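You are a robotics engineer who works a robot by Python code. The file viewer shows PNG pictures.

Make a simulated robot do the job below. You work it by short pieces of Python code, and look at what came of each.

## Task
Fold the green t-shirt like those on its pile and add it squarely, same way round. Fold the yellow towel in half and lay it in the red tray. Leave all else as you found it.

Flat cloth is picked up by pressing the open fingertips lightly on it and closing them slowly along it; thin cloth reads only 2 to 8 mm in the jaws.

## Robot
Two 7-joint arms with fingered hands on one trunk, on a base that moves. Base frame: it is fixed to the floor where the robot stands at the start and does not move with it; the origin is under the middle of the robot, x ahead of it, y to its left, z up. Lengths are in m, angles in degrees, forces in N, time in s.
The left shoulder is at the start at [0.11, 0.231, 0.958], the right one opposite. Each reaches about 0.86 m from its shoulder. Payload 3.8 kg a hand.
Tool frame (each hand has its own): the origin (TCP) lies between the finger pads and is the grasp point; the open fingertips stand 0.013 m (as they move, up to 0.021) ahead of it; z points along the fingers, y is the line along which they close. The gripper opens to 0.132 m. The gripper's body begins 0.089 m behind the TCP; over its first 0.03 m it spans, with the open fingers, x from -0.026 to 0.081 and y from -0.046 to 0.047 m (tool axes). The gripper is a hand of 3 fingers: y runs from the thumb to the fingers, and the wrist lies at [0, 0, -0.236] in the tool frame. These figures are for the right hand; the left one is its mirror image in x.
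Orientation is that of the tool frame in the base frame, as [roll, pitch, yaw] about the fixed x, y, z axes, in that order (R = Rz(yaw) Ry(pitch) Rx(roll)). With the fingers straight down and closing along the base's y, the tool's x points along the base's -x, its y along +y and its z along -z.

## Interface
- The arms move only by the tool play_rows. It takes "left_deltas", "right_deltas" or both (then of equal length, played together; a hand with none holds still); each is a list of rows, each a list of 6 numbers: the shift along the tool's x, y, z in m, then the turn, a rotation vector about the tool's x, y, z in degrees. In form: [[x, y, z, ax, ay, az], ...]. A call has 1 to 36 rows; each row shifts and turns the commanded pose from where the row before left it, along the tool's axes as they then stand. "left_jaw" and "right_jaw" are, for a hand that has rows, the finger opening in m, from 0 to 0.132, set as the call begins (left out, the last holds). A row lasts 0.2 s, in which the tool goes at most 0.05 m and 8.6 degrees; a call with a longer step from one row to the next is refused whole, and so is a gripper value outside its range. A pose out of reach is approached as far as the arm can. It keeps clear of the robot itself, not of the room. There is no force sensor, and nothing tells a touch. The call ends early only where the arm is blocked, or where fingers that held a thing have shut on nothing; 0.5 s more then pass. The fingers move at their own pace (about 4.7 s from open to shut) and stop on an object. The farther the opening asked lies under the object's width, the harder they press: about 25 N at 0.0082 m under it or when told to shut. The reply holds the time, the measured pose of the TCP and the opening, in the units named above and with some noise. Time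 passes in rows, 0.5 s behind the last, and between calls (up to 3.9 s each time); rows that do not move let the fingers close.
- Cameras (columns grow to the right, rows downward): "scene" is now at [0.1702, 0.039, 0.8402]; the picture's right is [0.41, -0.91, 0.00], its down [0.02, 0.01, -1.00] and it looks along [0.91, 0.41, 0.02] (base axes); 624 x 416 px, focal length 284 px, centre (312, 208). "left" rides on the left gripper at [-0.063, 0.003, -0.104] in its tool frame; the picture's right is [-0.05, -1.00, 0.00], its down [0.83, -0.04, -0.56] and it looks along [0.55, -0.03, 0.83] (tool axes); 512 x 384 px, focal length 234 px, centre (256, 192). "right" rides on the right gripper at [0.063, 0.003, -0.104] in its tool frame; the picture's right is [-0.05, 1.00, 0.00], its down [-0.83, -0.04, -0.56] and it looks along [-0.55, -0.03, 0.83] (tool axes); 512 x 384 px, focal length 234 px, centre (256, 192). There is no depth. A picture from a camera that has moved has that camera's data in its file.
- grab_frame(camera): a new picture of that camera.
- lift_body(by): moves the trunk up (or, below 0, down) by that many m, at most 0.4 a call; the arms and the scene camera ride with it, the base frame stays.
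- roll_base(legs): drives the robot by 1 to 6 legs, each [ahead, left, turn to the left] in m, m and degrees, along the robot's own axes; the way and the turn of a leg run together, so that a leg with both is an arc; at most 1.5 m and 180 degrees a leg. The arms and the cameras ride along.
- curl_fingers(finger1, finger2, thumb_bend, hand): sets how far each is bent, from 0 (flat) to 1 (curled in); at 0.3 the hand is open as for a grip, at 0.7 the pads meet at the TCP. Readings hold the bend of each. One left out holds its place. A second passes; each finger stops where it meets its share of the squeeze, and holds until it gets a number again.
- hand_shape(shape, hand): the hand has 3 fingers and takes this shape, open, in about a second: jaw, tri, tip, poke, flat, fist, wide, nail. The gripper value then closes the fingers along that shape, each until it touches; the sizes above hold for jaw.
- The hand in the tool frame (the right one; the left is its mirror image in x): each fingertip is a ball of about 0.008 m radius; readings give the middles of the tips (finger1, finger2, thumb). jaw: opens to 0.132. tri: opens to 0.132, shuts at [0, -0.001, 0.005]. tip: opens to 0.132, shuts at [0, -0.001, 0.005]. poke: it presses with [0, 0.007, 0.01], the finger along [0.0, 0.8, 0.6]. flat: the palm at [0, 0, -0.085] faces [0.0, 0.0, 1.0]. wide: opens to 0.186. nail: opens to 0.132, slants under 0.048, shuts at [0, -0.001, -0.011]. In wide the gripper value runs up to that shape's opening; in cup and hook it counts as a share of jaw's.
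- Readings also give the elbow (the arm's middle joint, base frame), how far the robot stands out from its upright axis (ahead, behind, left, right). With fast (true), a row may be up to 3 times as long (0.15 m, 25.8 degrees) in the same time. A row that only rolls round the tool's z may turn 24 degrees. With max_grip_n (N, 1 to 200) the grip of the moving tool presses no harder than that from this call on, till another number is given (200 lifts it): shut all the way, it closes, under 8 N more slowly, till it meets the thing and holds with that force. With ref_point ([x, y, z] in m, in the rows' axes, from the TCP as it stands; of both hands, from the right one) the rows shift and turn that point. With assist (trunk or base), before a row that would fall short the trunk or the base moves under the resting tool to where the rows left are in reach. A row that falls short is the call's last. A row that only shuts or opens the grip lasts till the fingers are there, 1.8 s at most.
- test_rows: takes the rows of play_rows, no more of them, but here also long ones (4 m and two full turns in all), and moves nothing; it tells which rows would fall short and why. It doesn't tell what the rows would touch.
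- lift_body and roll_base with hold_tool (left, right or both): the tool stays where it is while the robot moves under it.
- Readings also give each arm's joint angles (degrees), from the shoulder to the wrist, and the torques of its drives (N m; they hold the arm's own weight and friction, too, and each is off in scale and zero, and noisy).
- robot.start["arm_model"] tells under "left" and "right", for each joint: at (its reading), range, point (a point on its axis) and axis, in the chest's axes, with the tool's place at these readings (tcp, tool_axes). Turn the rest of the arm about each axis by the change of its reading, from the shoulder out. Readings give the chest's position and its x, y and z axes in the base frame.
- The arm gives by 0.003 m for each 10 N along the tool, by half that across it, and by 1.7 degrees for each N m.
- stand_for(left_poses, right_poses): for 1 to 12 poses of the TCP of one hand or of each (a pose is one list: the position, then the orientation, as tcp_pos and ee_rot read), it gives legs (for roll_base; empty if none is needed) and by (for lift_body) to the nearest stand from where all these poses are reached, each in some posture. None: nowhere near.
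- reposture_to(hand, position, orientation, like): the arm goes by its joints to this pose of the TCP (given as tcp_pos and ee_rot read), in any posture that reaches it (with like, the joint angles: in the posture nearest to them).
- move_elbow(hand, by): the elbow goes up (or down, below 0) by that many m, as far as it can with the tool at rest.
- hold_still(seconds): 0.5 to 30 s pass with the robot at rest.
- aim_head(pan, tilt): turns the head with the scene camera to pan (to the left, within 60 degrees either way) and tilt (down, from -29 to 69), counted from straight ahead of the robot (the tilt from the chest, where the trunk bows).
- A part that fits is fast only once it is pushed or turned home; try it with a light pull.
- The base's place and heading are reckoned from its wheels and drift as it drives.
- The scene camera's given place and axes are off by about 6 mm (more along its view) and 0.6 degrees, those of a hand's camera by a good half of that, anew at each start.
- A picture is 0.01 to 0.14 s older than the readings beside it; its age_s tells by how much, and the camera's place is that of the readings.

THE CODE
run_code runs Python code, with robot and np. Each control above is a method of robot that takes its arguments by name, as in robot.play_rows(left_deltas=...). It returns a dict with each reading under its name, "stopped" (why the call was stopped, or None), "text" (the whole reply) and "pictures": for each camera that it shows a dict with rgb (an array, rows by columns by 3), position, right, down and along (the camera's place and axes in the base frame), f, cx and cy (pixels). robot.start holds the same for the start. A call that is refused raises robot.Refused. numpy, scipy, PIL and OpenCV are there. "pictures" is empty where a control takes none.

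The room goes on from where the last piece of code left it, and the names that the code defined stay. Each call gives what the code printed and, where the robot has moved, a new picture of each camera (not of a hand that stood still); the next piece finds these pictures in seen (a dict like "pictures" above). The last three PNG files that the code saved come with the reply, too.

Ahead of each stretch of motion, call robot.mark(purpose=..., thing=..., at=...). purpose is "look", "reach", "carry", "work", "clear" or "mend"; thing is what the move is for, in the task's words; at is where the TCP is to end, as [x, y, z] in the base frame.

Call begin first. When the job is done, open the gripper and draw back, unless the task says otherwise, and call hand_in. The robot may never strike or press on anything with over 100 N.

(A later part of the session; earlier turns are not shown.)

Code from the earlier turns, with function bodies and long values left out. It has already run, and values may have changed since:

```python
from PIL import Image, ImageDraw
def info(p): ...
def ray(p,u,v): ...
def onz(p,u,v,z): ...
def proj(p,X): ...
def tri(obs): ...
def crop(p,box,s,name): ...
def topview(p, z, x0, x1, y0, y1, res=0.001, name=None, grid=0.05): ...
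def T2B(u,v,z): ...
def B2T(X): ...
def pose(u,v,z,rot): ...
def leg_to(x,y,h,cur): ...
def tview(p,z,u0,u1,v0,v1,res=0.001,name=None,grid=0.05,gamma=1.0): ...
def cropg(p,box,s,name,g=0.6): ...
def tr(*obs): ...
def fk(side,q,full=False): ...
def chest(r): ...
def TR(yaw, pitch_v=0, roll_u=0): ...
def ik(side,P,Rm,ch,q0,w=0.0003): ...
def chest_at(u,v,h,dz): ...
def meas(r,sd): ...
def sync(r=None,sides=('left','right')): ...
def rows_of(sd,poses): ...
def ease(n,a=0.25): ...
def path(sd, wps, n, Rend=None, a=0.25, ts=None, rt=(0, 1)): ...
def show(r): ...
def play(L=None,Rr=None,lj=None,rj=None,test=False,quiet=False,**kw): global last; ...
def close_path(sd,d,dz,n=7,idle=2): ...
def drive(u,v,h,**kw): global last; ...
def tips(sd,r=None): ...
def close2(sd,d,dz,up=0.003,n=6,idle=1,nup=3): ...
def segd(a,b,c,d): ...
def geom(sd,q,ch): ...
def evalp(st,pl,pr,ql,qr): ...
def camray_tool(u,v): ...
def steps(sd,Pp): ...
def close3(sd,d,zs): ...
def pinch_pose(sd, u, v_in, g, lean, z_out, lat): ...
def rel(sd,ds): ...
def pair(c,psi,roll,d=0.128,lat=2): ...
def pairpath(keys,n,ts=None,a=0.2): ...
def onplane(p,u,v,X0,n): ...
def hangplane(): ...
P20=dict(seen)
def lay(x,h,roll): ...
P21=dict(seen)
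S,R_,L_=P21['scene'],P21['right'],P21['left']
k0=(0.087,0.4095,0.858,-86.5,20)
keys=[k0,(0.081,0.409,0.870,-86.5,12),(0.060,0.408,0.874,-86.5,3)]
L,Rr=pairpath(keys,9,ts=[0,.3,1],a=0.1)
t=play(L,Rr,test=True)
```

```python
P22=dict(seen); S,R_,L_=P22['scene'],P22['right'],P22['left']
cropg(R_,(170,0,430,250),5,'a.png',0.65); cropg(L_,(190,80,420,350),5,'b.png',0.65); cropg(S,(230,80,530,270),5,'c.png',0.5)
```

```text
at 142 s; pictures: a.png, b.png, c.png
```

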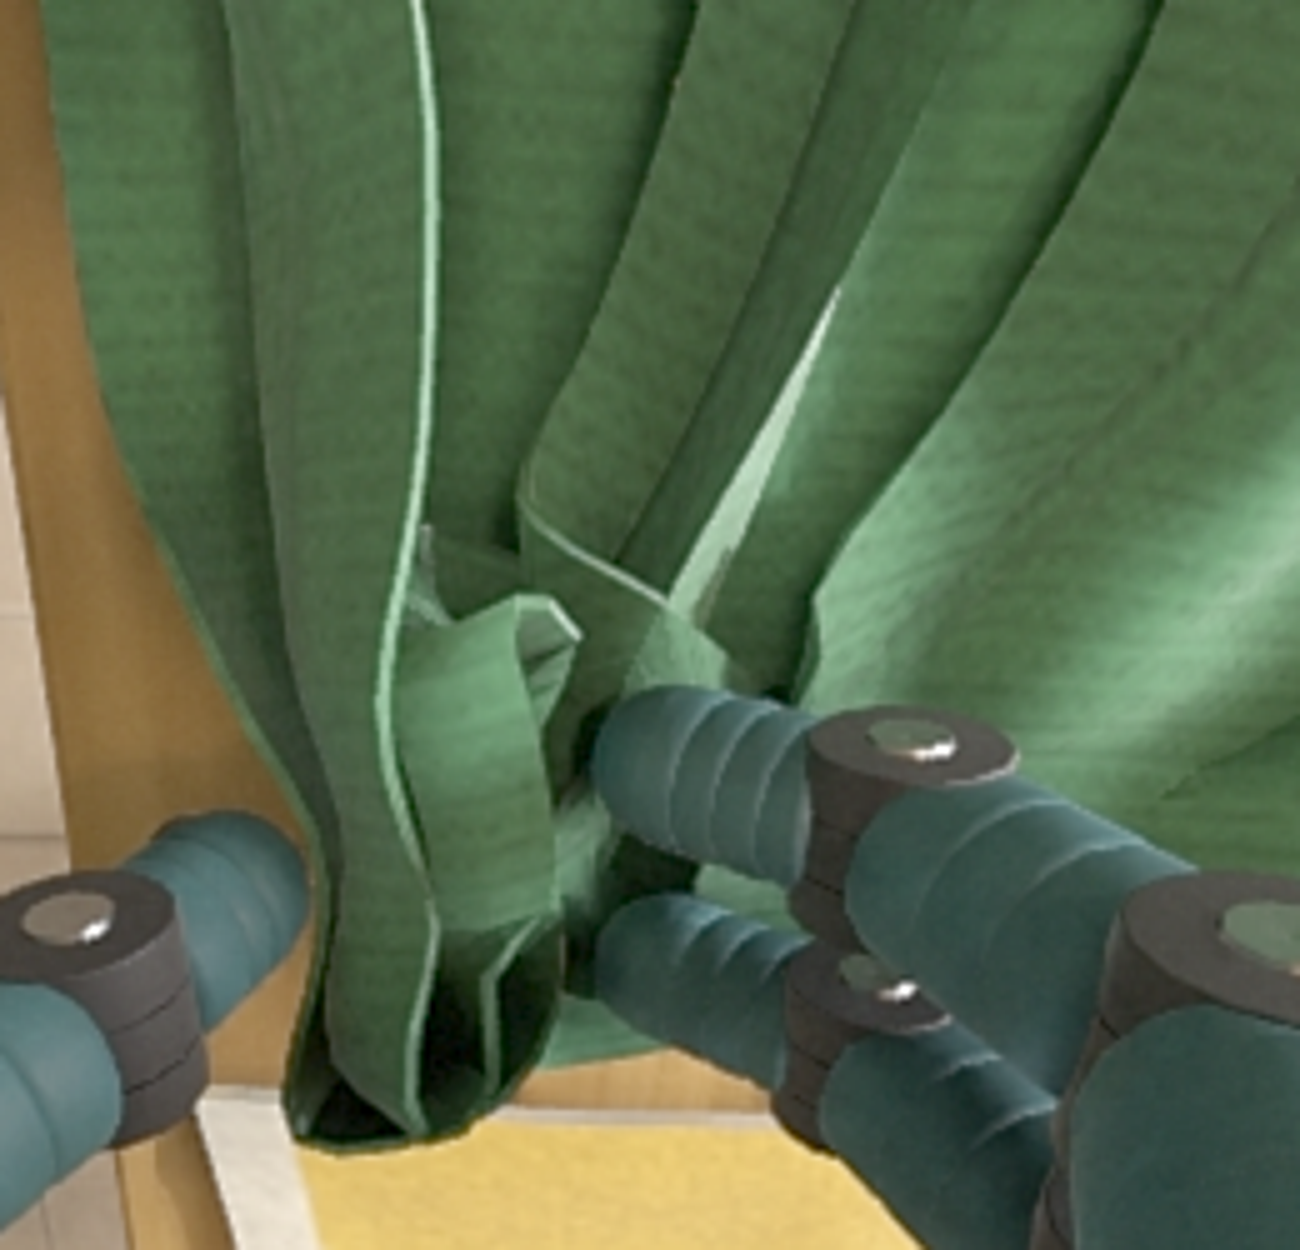

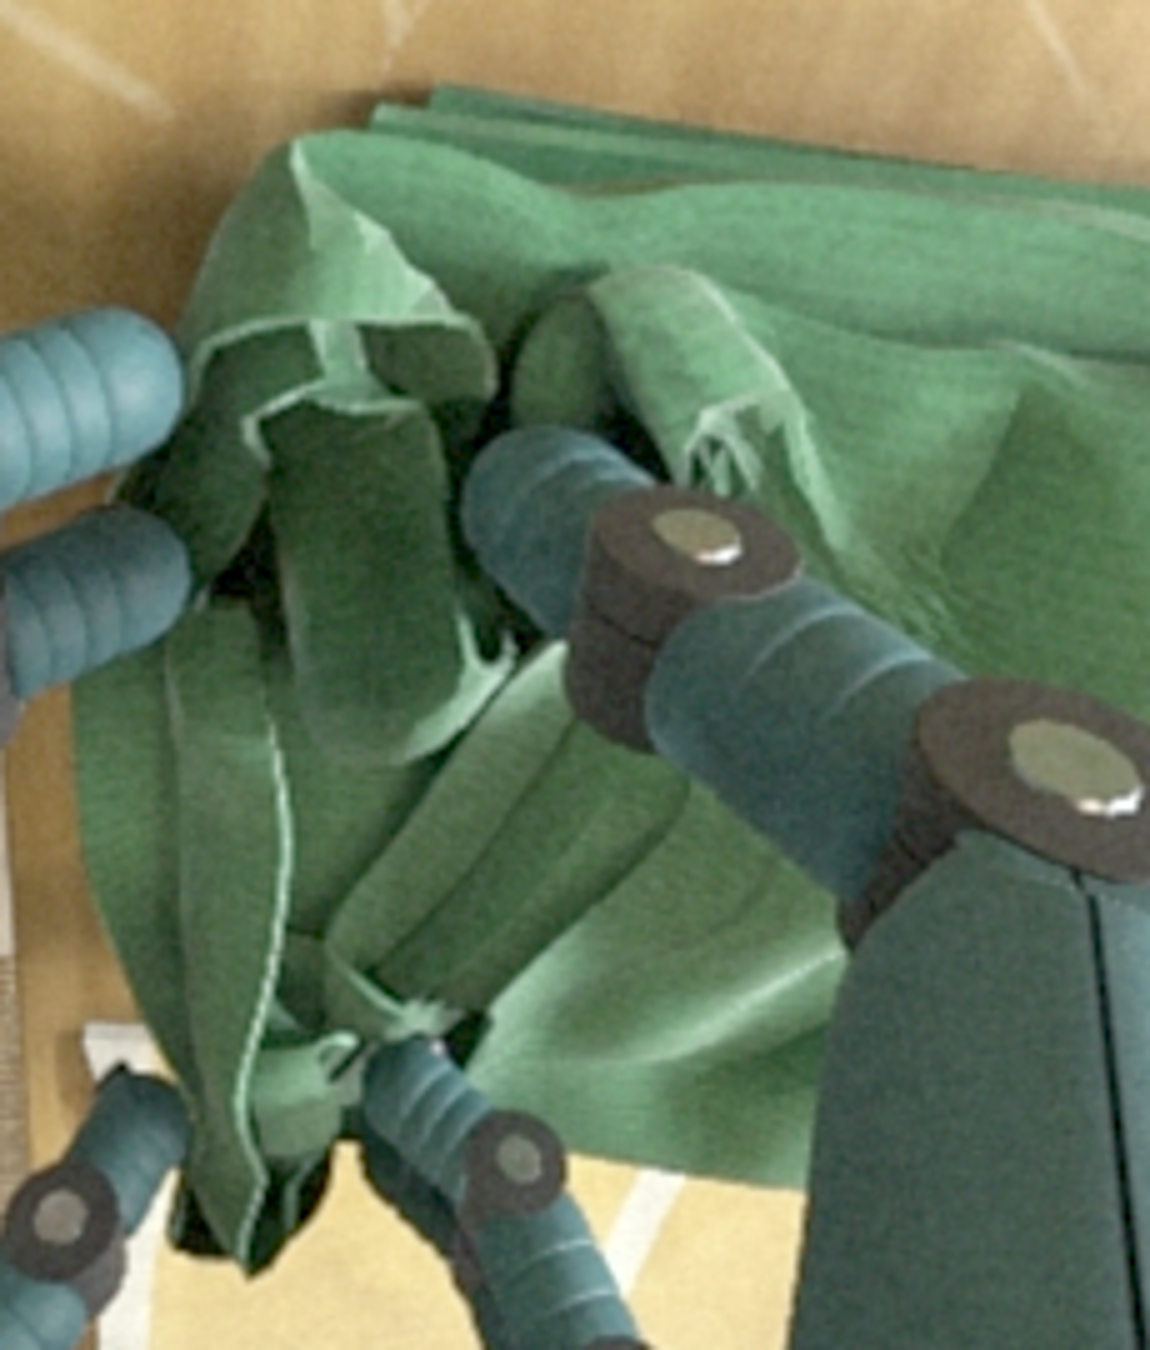

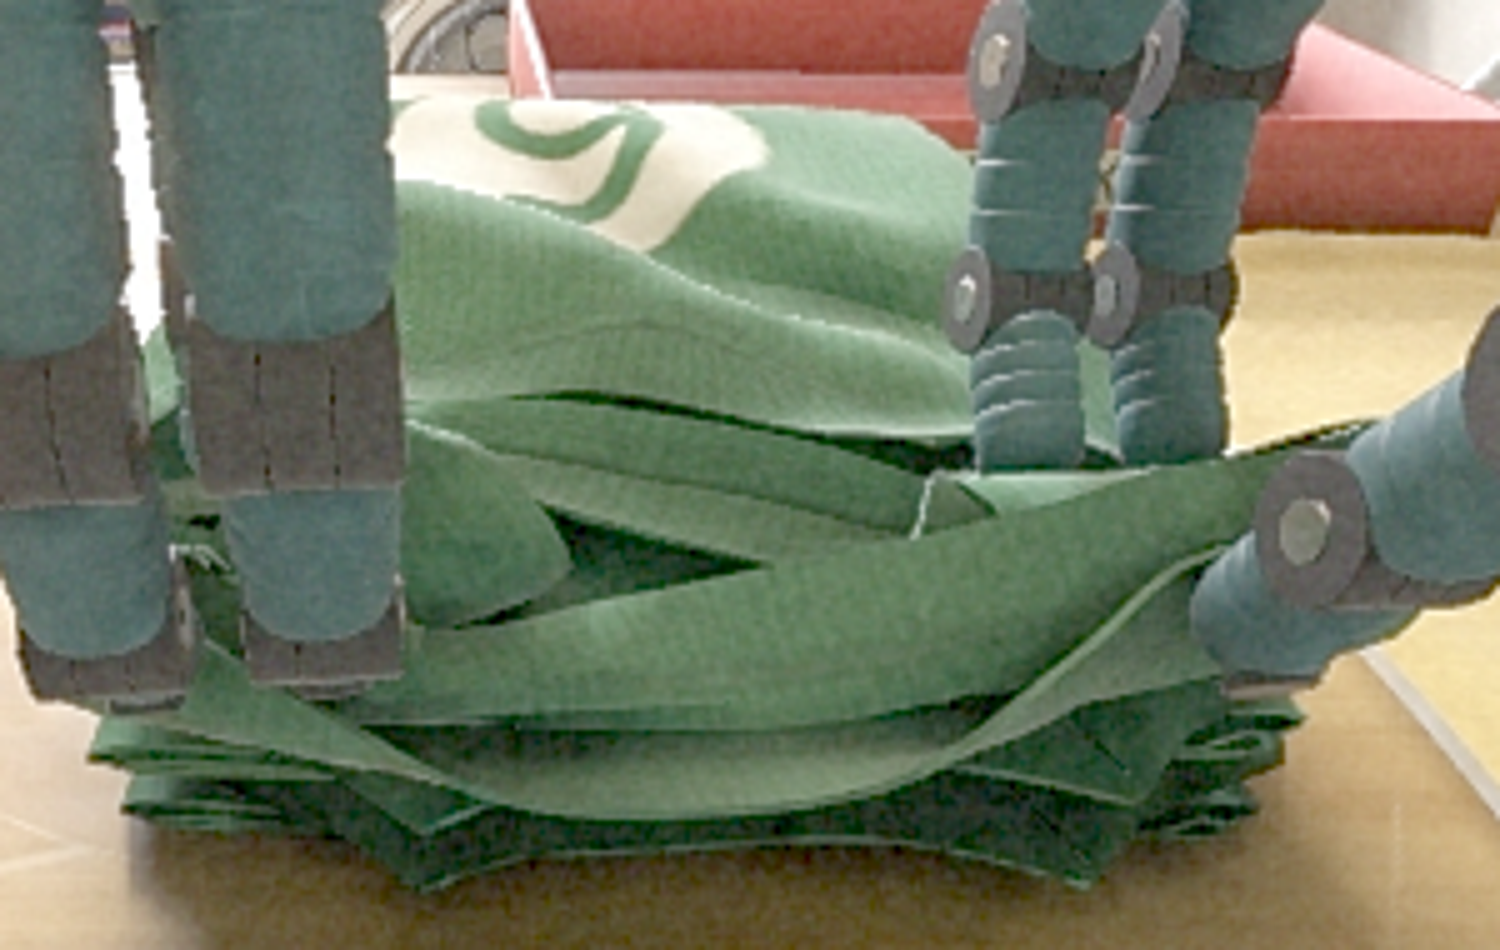

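```python
robot.mark(purpose="work", thing="folded green t-shirt, smooth the collar end", at=list(T2B(0.03,0.344,0.93)))
keys=[(0.060,0.408,0.874,-86.5,3),(0.04,0.407,0.873,-86.5,0),(0.018,0.406,0.874,-86.5,-2),(0.016,0.406,0.90,-86.5,-2),(0.05,0.406,0.96,-86.5,0)]
L,Rr=pairpath(keys,13,ts=[0,.25,.5,.7,1],a=0.15)
t=play(L,Rr,test=True)
if 'every row' in t['text']: r=play(L,Rr)
```

```text
every row is in reach
left fingertips at the last pose, as now bent (base frame): [[0.644, 0.522, 0.955], [0.641, 0.498, 0.956], [0.689, 0.505, 0.956]]
right fingertips at the last pose, as now bent (base frame): [[0.674, 0.39, 0.956], [0.672, 0.366, 0.955], [0.628, 0.383, 0.956]]
t 145.6 stopped None base [0.3171, 0.5509, -10.2] chest [0.3468, 0.544, 1.1181]
left T [0.0465 0.4706 0.9609] err mm [0.5 0.7 0.9] rot err [-0.1  0.4  0.1] gap 0.0497 tips [[-0.0118, 0.0324, 0.005], [0.0116, 0.0318, 0.0064], [0.001, -0.0335, 0.004]] 
   q [121.9, 49.2, -78.3, 123.2, -75.1, 81.3, 103.8] tq [13.5, 2.93, 6.03, -0.93, -0.1, 0.04, 0.14]
right T [0.054  0.3421 0.96  ] err mm [0.1 0.  0. ] rot err [-0.   0.3  0. ] gap 0.0498 tips [[0.012, 0.0333, 0.0047], [-0.0126, 0.0326, 0.0058], [0.0, -0.0337, 0.0043]] 
   q [114.3, 65.0, -73.5, 130.3, 104.8, -84.9, 86.8] tq [10.8, 3.53, 5.34, -1.38, -0.02, 0.13, -0.06]
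at 146 s; pictures: scene, right, left
```

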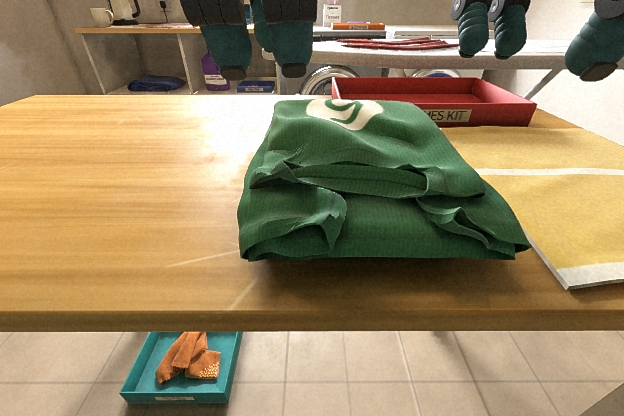

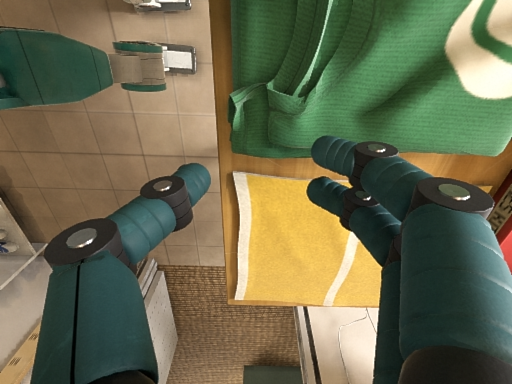

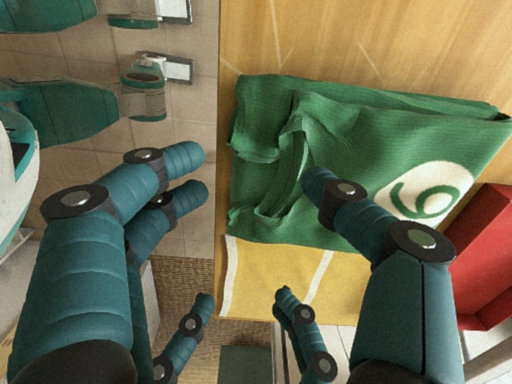

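```python
P23=dict(seen); S,R_,L_=P23['scene'],P23['right'],P23['left']
tview(L_,0.858,-0.02,0.36,0.22,0.58,0.0004,'a.png',gamma=0.75); tview(R_,0.858,-0.02,0.36,0.22,0.58,0.0004,'b.png',gamma=0.75); cropg(S,(225,85,545,275),5,'c.png',0.55)
```

```text
at 146 s; pictures: a.png, b.png, c.png
```

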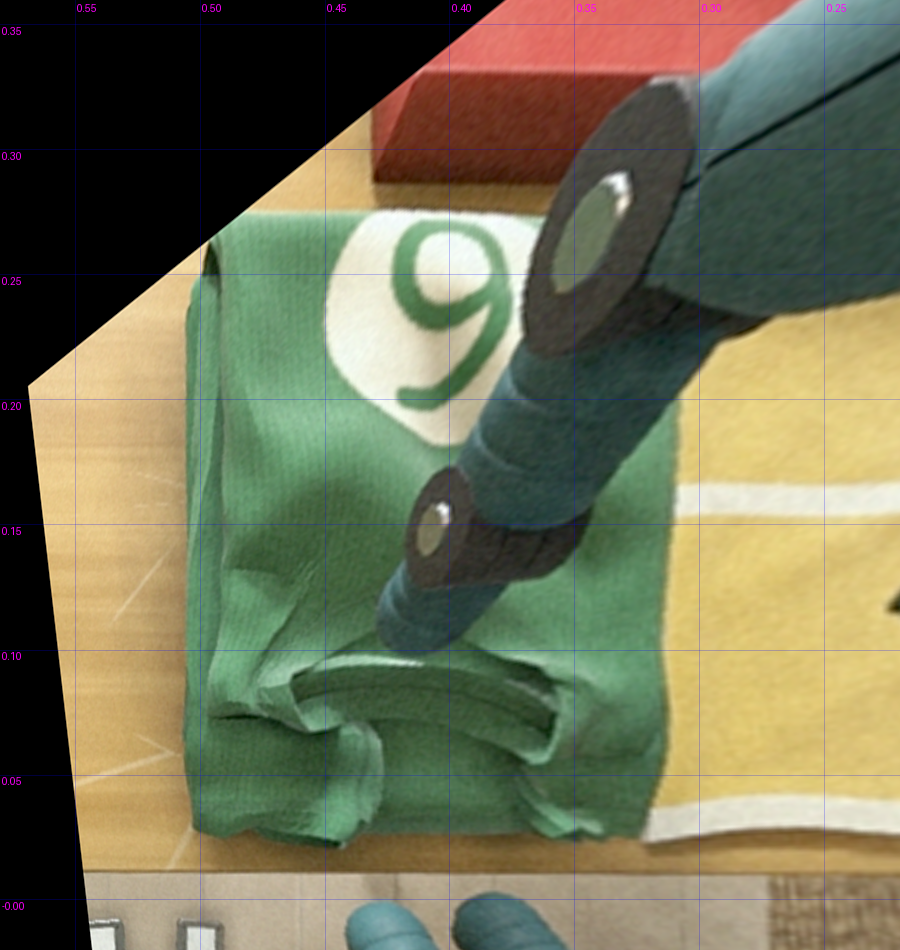

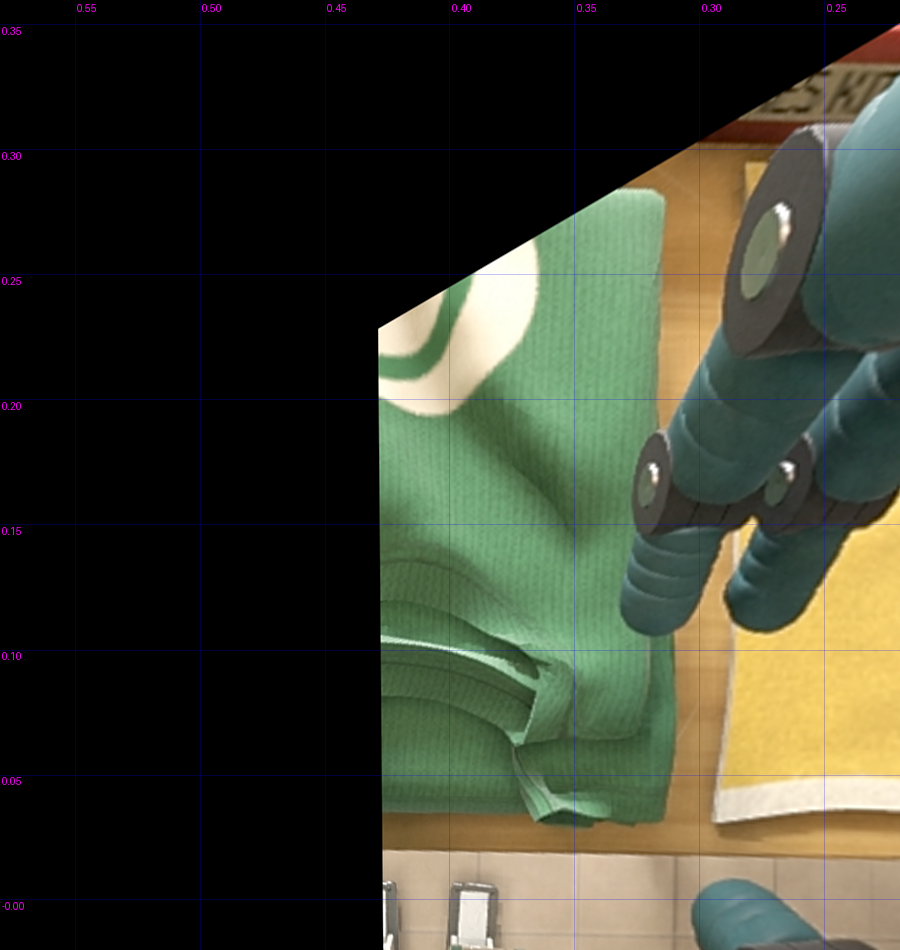

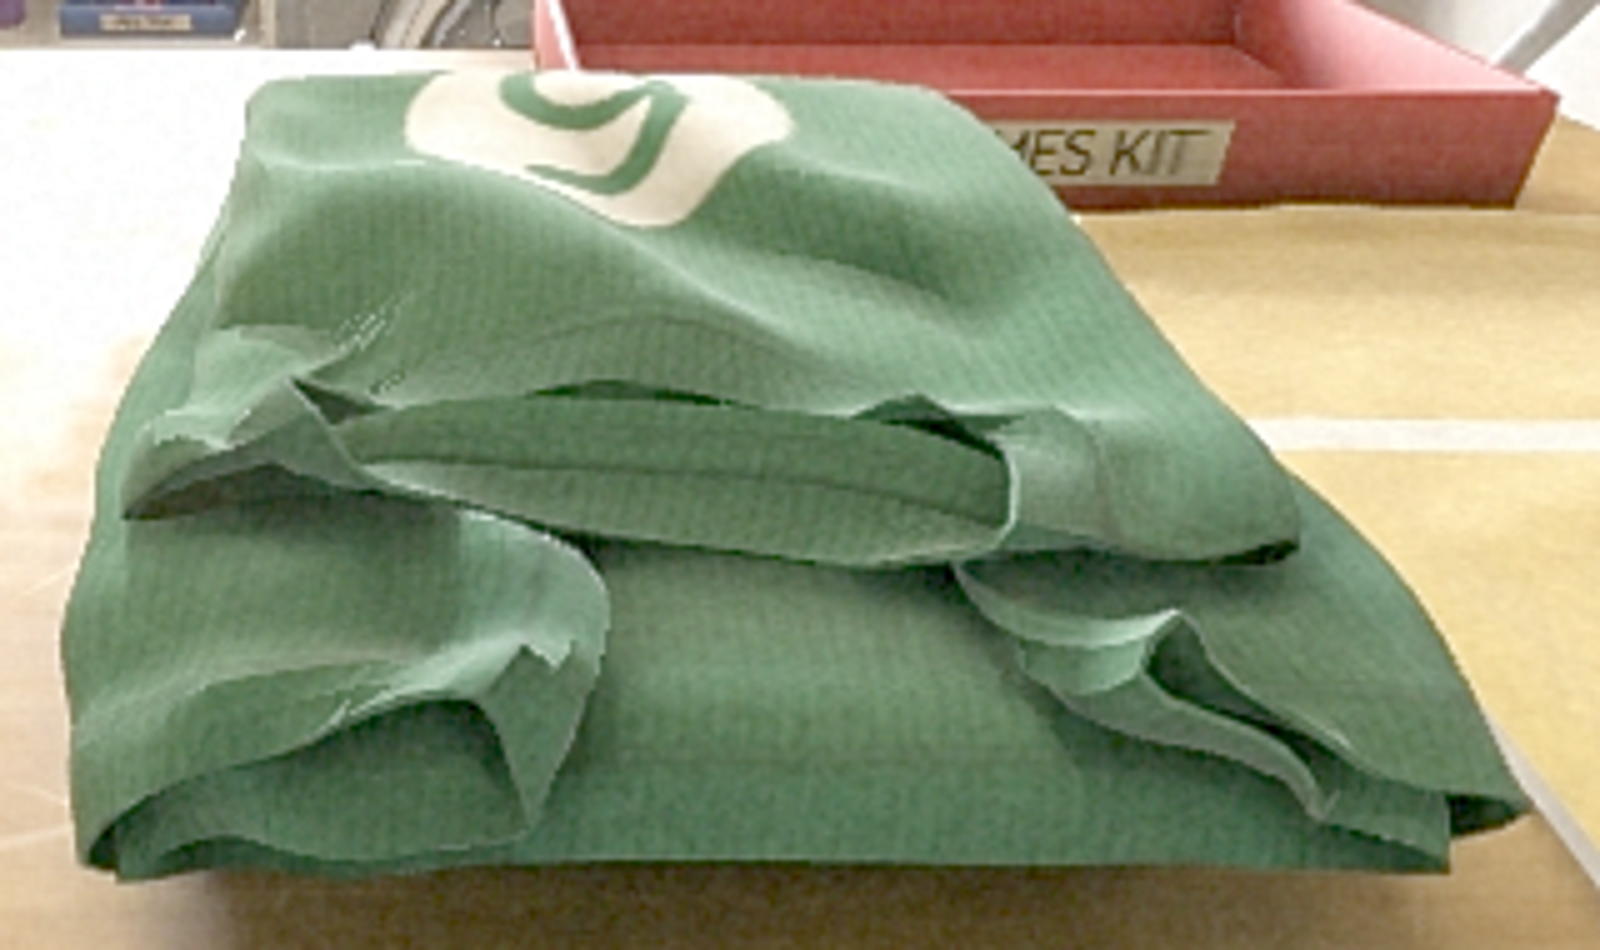

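```python
print('hemL',tr((S,242,258),(L_,238,77)))
print('hemR',tr((S,531,247),(R_,232,150),(L_,226,233)))
print('shL',tr((S,249.6,188.4),(L_,293,92)))
print('shR',tr((S,484.6,194),(R_,272,141)))
print('tipR',tr((S,426,193),(R_,268,88)))
print('print top',tr((S,357,130),(R_,445,45),(L_,376,202)))
print('fold R',tr((S,412,103),(R_,500,153)))
cropg(L_,(215,60,400,260),6,'a.png',0.65); cropg(R_,(220,0,400,170),7,'b.png',0.65)
```

```text
hemL (array([0.026 , 0.4959, 0.8339]), [array([-1.5,  0.6]), array([0.4, 1.2])])
hemR (array([0.0264, 0.3108, 0.8428]), [array([ 0.1, -0.4]), array([-3.2,  0.6]), array([ 2.4, -0.5])])
shL (array([0.0724, 0.4951, 0.8587]), [array([-0.3,  0.1]), array([0.1, 0.3])])
shR (array([0.0682, 0.325 , 0.8559]), [array([-1.6, -0. ]), array([-0.5,  1. ])])
tipR (array([0.0627, 0.3707, 0.8606]), [array([-1.8, -0.2]), array([-0.6,  1.5])])
print top (array([0.1848, 0.4006, 0.8644]), [array([ 0.9, -2.2]), array([-8.1,  2.8]), array([ 3.7, -1.5])])
fold R (array([0.2731, 0.3196, 0.8662]), [array([-1.1, -0.1]), array([-1.2,  1.3])])
at 146 s; pictures: a.png, b.png
```

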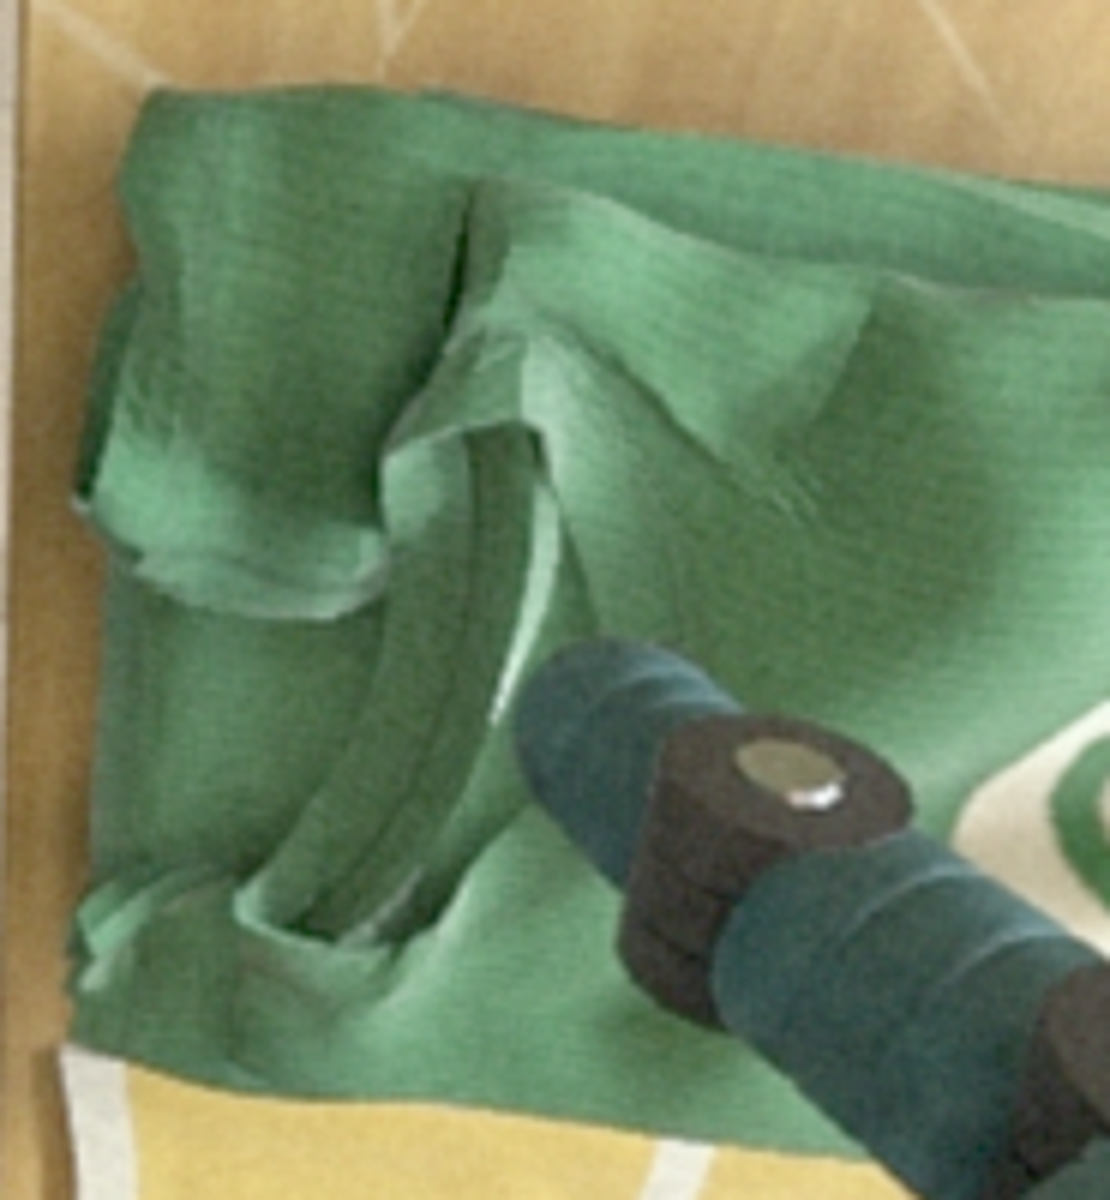

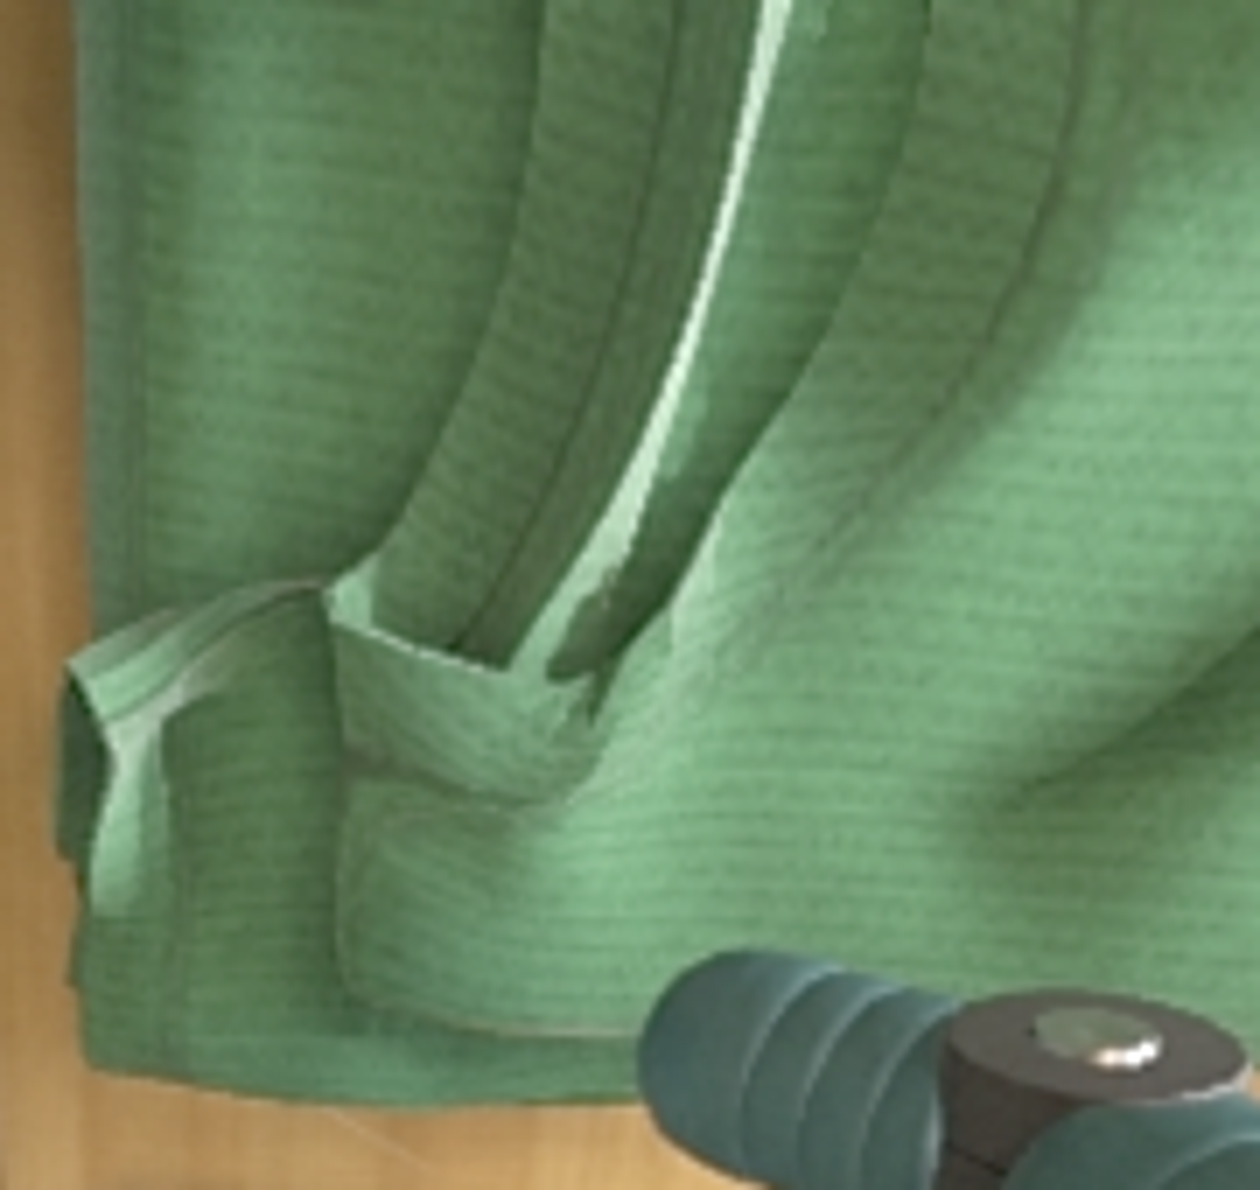

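```python
robot.mark(purpose="mend", thing="folded green t-shirt, square it on the pile", at=list(T2B(0.085,0.346,0.861)))
keys=[(0.05,0.406,0.96,-86.5,0,0.128),(0.078,0.410,0.91,-89,4,0.129),(0.083,0.411,0.8615,-90,6,0.129)]
L,Rr=pairpath(keys,8,a=0.35)
Rr=[(p+np.array([0,0,0.002*(i+1)/8]),Rm) for i,(p,Rm) in enumerate(Rr)]
r=play(L,Rr,0.04,0.04); print(tips('left'));print(tips('right'))
```

```text
t 147.6 stopped None base [0.3171, 0.551, -10.2] chest [0.3472, 0.544, 1.1168]
left T [0.0833 0.4763 0.862 ] err mm [0.3 0.8 0.5] rot err [ 0.2  0.4 -0.1] gap 0.0405 tips [[-0.0125, 0.0282, 0.0053], [0.0124, 0.0287, 0.0053], [-0.0004, -0.0298, 0.0038]] 
   q [113.7, 46.1, -88.0, 122.5, -94.9, 75.1, 102.3] tq [13.34, 3.8, 5.44, -0.1, 0.03, 0.03, 0.06]
right T [0.0827 0.3464 0.8645] err mm [-0.3 -0.1  1. ] rot err [-0.1  0.2  0.1] gap 0.0389 tips [[0.0124, 0.0289, 0.0063], [-0.0119, 0.0276, 0.0051], [0.0005, -0.0288, 0.0043]] 
   q [105.5, 60.5, -82.2, 130.7, 82.8, -78.1, 94.2] tq [10.45, 4.49, 4.84, -0.16, -0.04, 0.12, -0.11]
[[0.0558 0.4886 0.8536]
 [0.0552 0.4637 0.8543]
 [0.1133 0.4767 0.8611]]
[[0.112  0.359  0.8616]
 [0.1107 0.3346 0.8618]
 [0.0545 0.3471 0.8573]]
at 148 s; pictures: scene, right, left
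```

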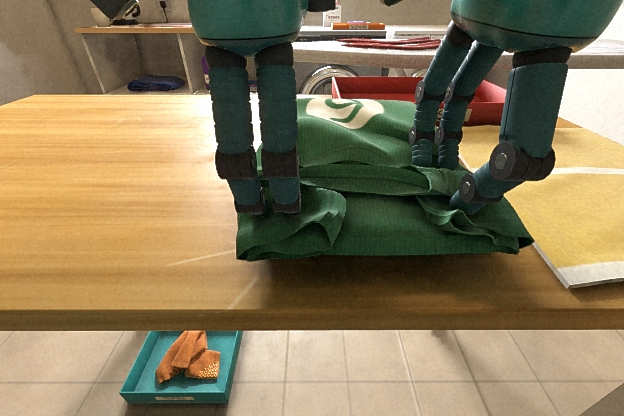

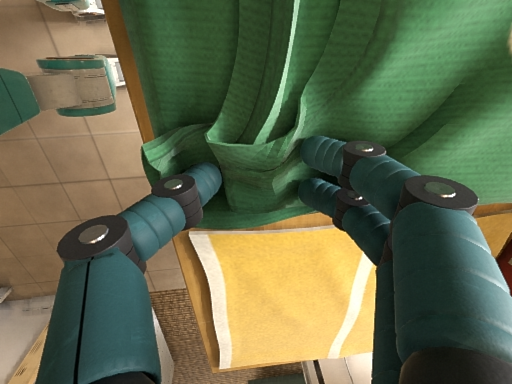

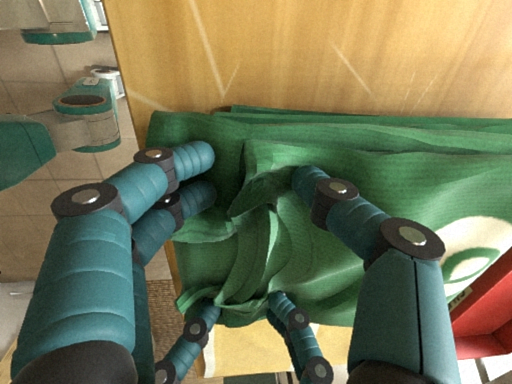

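```python
s=ease(7,0.3)
r=play(rel('left',[(0.031*x,0,-0.0015) for x in s]),rel('right',[(0.031*x,0,-0.0005) for x in s])); print(tips('left'));print(tips('right'))
```

```text
t 149.5 stopped None base [0.3171, 0.5509, -10.2] chest [0.3466, 0.5439, 1.117]
left T [0.1121 0.476  0.862 ] err mm [-1.9  0.5  2. ] rot err [0.2 0.4 0. ] gap 0.04 tips [[-0.0125, 0.0282, 0.0053], [0.0114, 0.0266, 0.0045], [-0.0001, -0.0291, 0.0039]] 
   q [113.1, 46.3, -87.7, 117.0, -93.8, 75.0, 96.4] tq [13.39, 3.69, 4.66, -1.4, -0.96, 0.1, 0.0]
right T [0.1132 0.3462 0.8639] err mm [-0.8 -0.3  0.9] rot err [-0.   0.2  0.1] gap 0.0414 tips [[0.012, 0.0275, 0.005], [-0.0119, 0.0276, 0.0051], [0.0005, -0.0288, 0.0043]] 
   q [105.1, 59.8, -81.8, 124.5, 83.9, -77.7, 88.4] tq [11.28, 5.41, 5.32, -0.71, -0.47, 0.0, -0.05]
[[0.0845 0.4883 0.8536]
 [0.086  0.4644 0.8553]
 [0.1414 0.4761 0.861 ]]
[[0.141  0.3583 0.8621]
 [0.1412 0.3345 0.8612]
 [0.0849 0.3469 0.8567]]
at 150 s; pictures: scene, right, left
```

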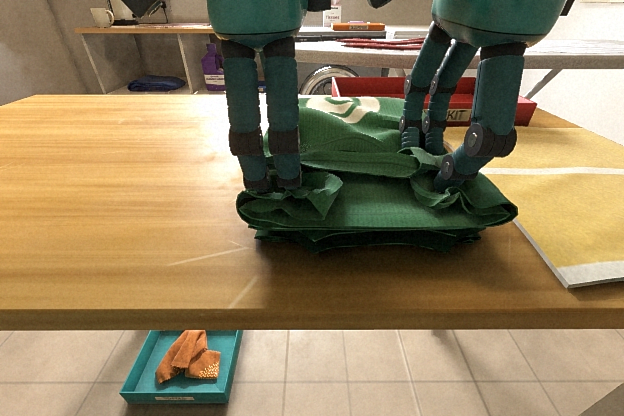

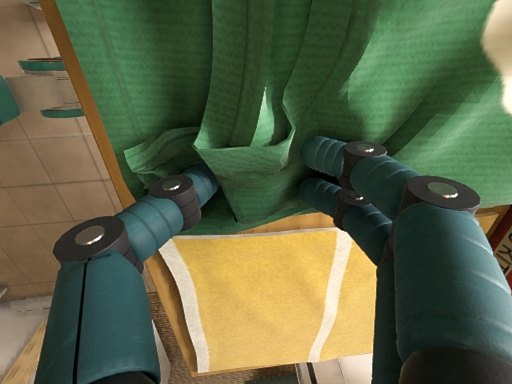

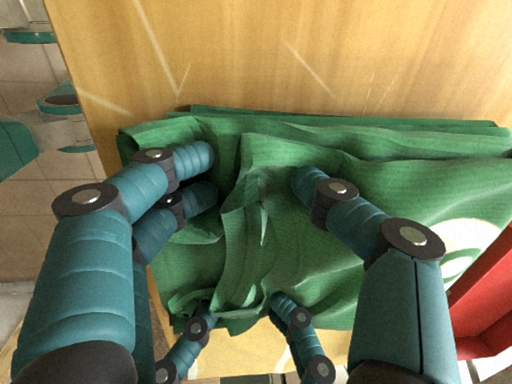

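```python
P24=dict(seen); S,R_,L_=P24['scene'],P24['right'],P24['left']
def g(p,box,s,gm=0.5):
    a=(255*(p['rgb']/255.)**gm).astype(np.uint8); im=Image.fromarray(a).crop(box); return im.resize((im.width*s,im.height*s),Image.BICUBIC)
A=g(P20['scene'],(225,150,535,275),5); B=g(S,(225,150,535,275),5); C=Image.new('RGB',(A.width,A.height*2)); C.paste(A,(0,0)); C.paste(B,(0,A.height)); C.save('a.png')
print(P20['scene']['position'],S['position'])
print('hemL',tr((S,238,203),(L_,120,130)),'pile corner',B2T(onz(L_,193,104,0.806)),B2T(onz(P21['left'],164,81,0.806)))
cropg(R_,(100,0,400,260),4,'b.png',0.65); cropg(L_,(100,90,400,350),4,'c.png',0.65)
```

```text
[0.511  0.5143 0.9657] [0.51   0.5145 0.9649]
hemL (array([0.0509, 0.5006, 0.858 ]), [array([-2.3,  0.8]), array([2.2, 3.4])]) pile corner [0.0752 0.4998 0.806 ] [0.0717 0.4985 0.806 ]
at 150 s; pictures: a.png, b.png, c.png
```

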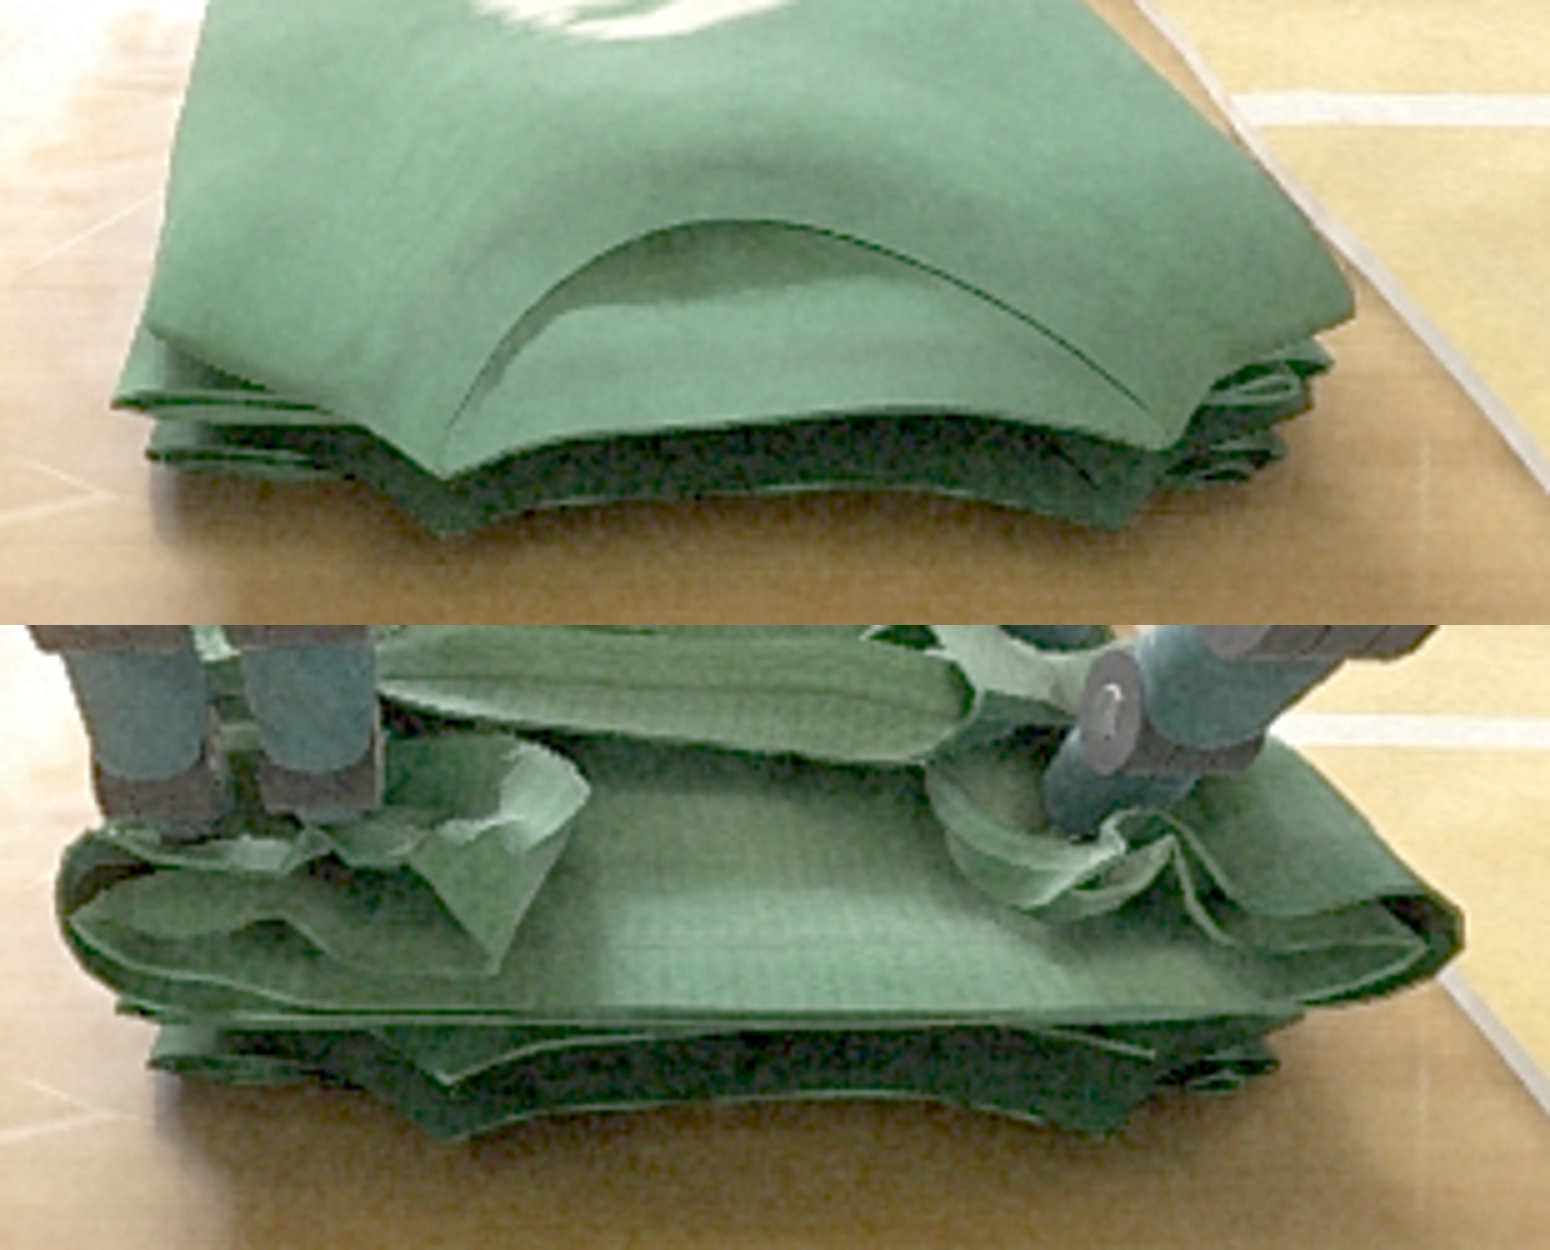

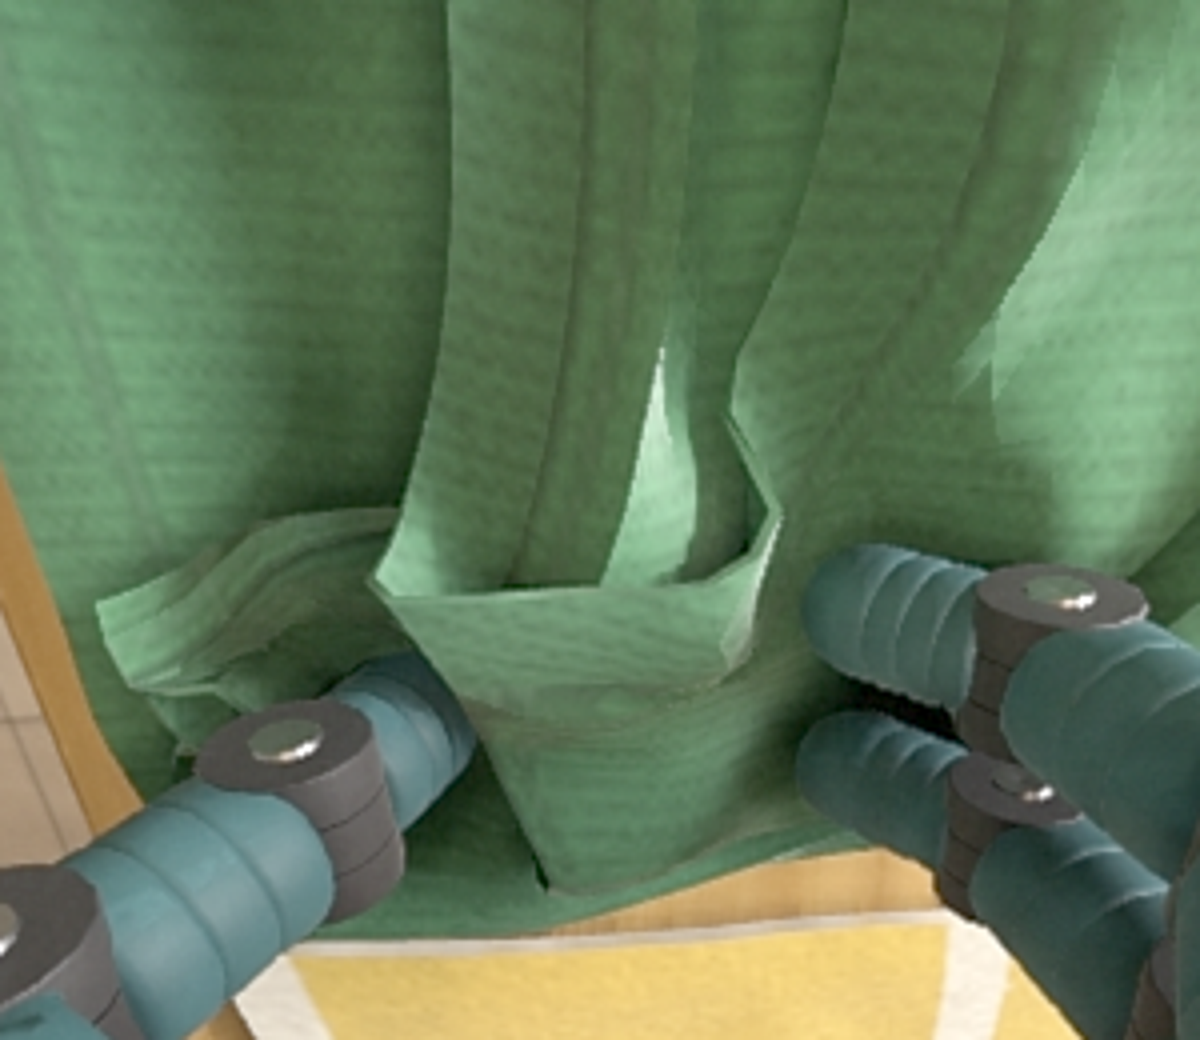

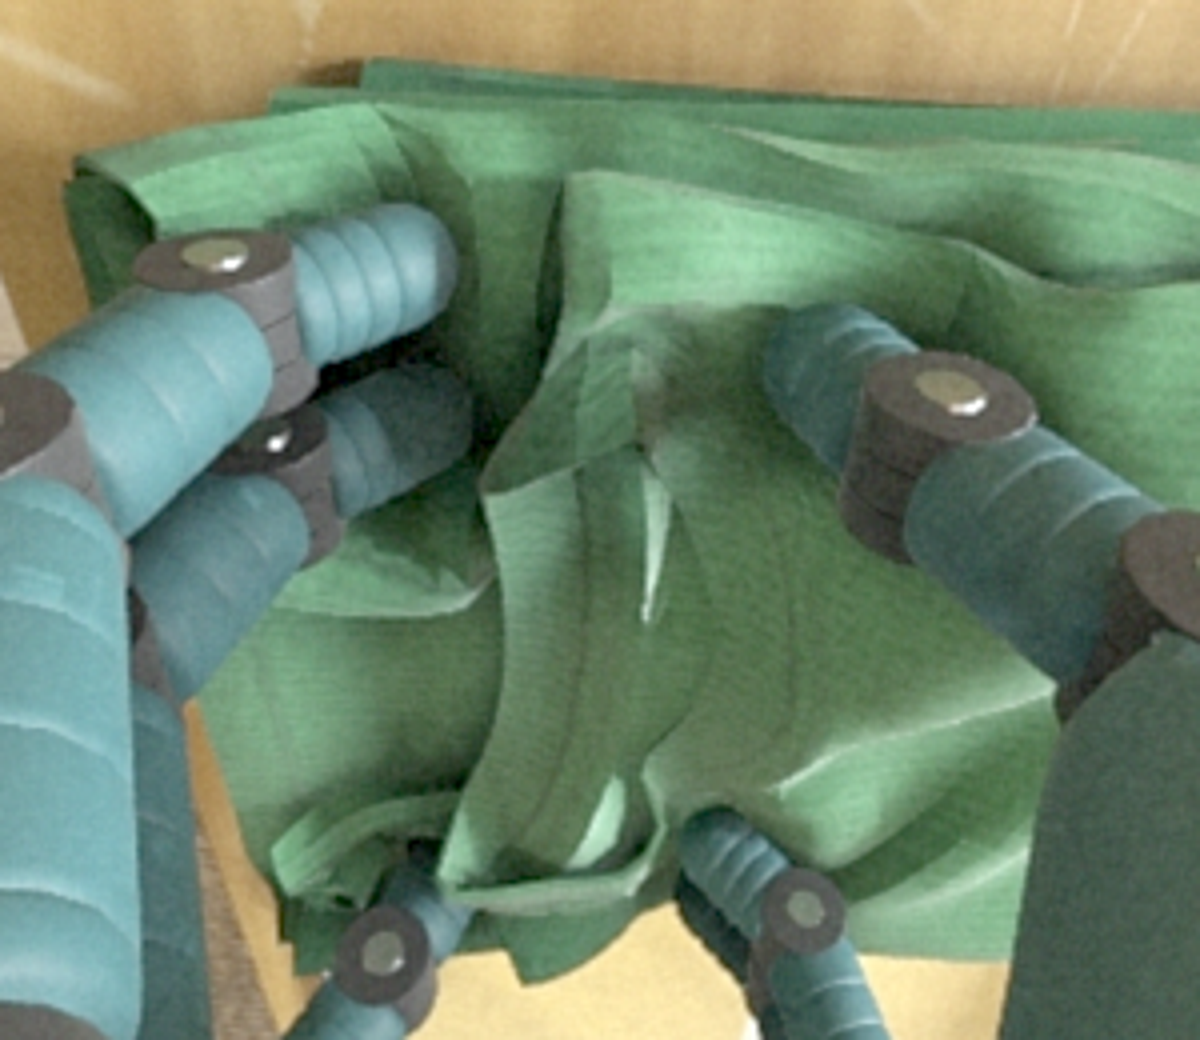

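```python
ds=[(0.001,0,0.004),(0.004,0,0.0045),(0.007,0,0.0045),(0.010,0,0.004),(0.012,0,0.004),(0.014,0,0.004),(0.015,0,0.004),(0.015,0,0.005),(0.015,0,0.007),(0.015,0,0.008)]
r=play(rel('left',[(a,b,c+0.001) for a,b,c in ds]),rel('right',ds),0.0,0.0); print(tips('left'));print(tips('right'))
```

```text
t 154.8 stopped None base [0.3171, 0.5509, -10.2] chest [0.3473, 0.5437, 1.1164]
left T [0.1289 0.4763 0.8691] err mm [-0.1  0.8  0.1] rot err [ 0.2 -0.1  0. ] gap 0.0 tips [[-0.0125, 0.0079, 0.006], [0.0119, 0.0099, 0.0058], [-0.0002, -0.0103, 0.0053]] 
   q [113.4, 46.5, -87.0, 114.3, -92.9, 75.4, 93.5] tq [14.97, 3.82, 6.16, -0.17, -0.17, 0.02, 0.13]
right T [0.1288 0.3465 0.8714] err mm [-0.2 -0.   0.4] rot err [-0.   0.2  0.1] gap 0.0 tips [[0.0126, 0.0044, 0.0047], [-0.0121, 0.0036, 0.005], [-0.0003, -0.012, 0.0042]] 
   q [105.7, 59.7, -80.9, 121.5, 85.5, -78.3, 85.5] tq [12.31, 5.11, 5.76, -0.31, -0.13, 0.06, -0.08]
[[0.1217 0.4886 0.8619]
 [0.1197 0.4642 0.8627]
 [0.1397 0.4764 0.8649]]
[[0.1337 0.3592 0.8676]
 [0.133  0.3346 0.8664]
 [0.1173 0.3463 0.866 ]]
at 155 s; pictures: scene, right, left
```

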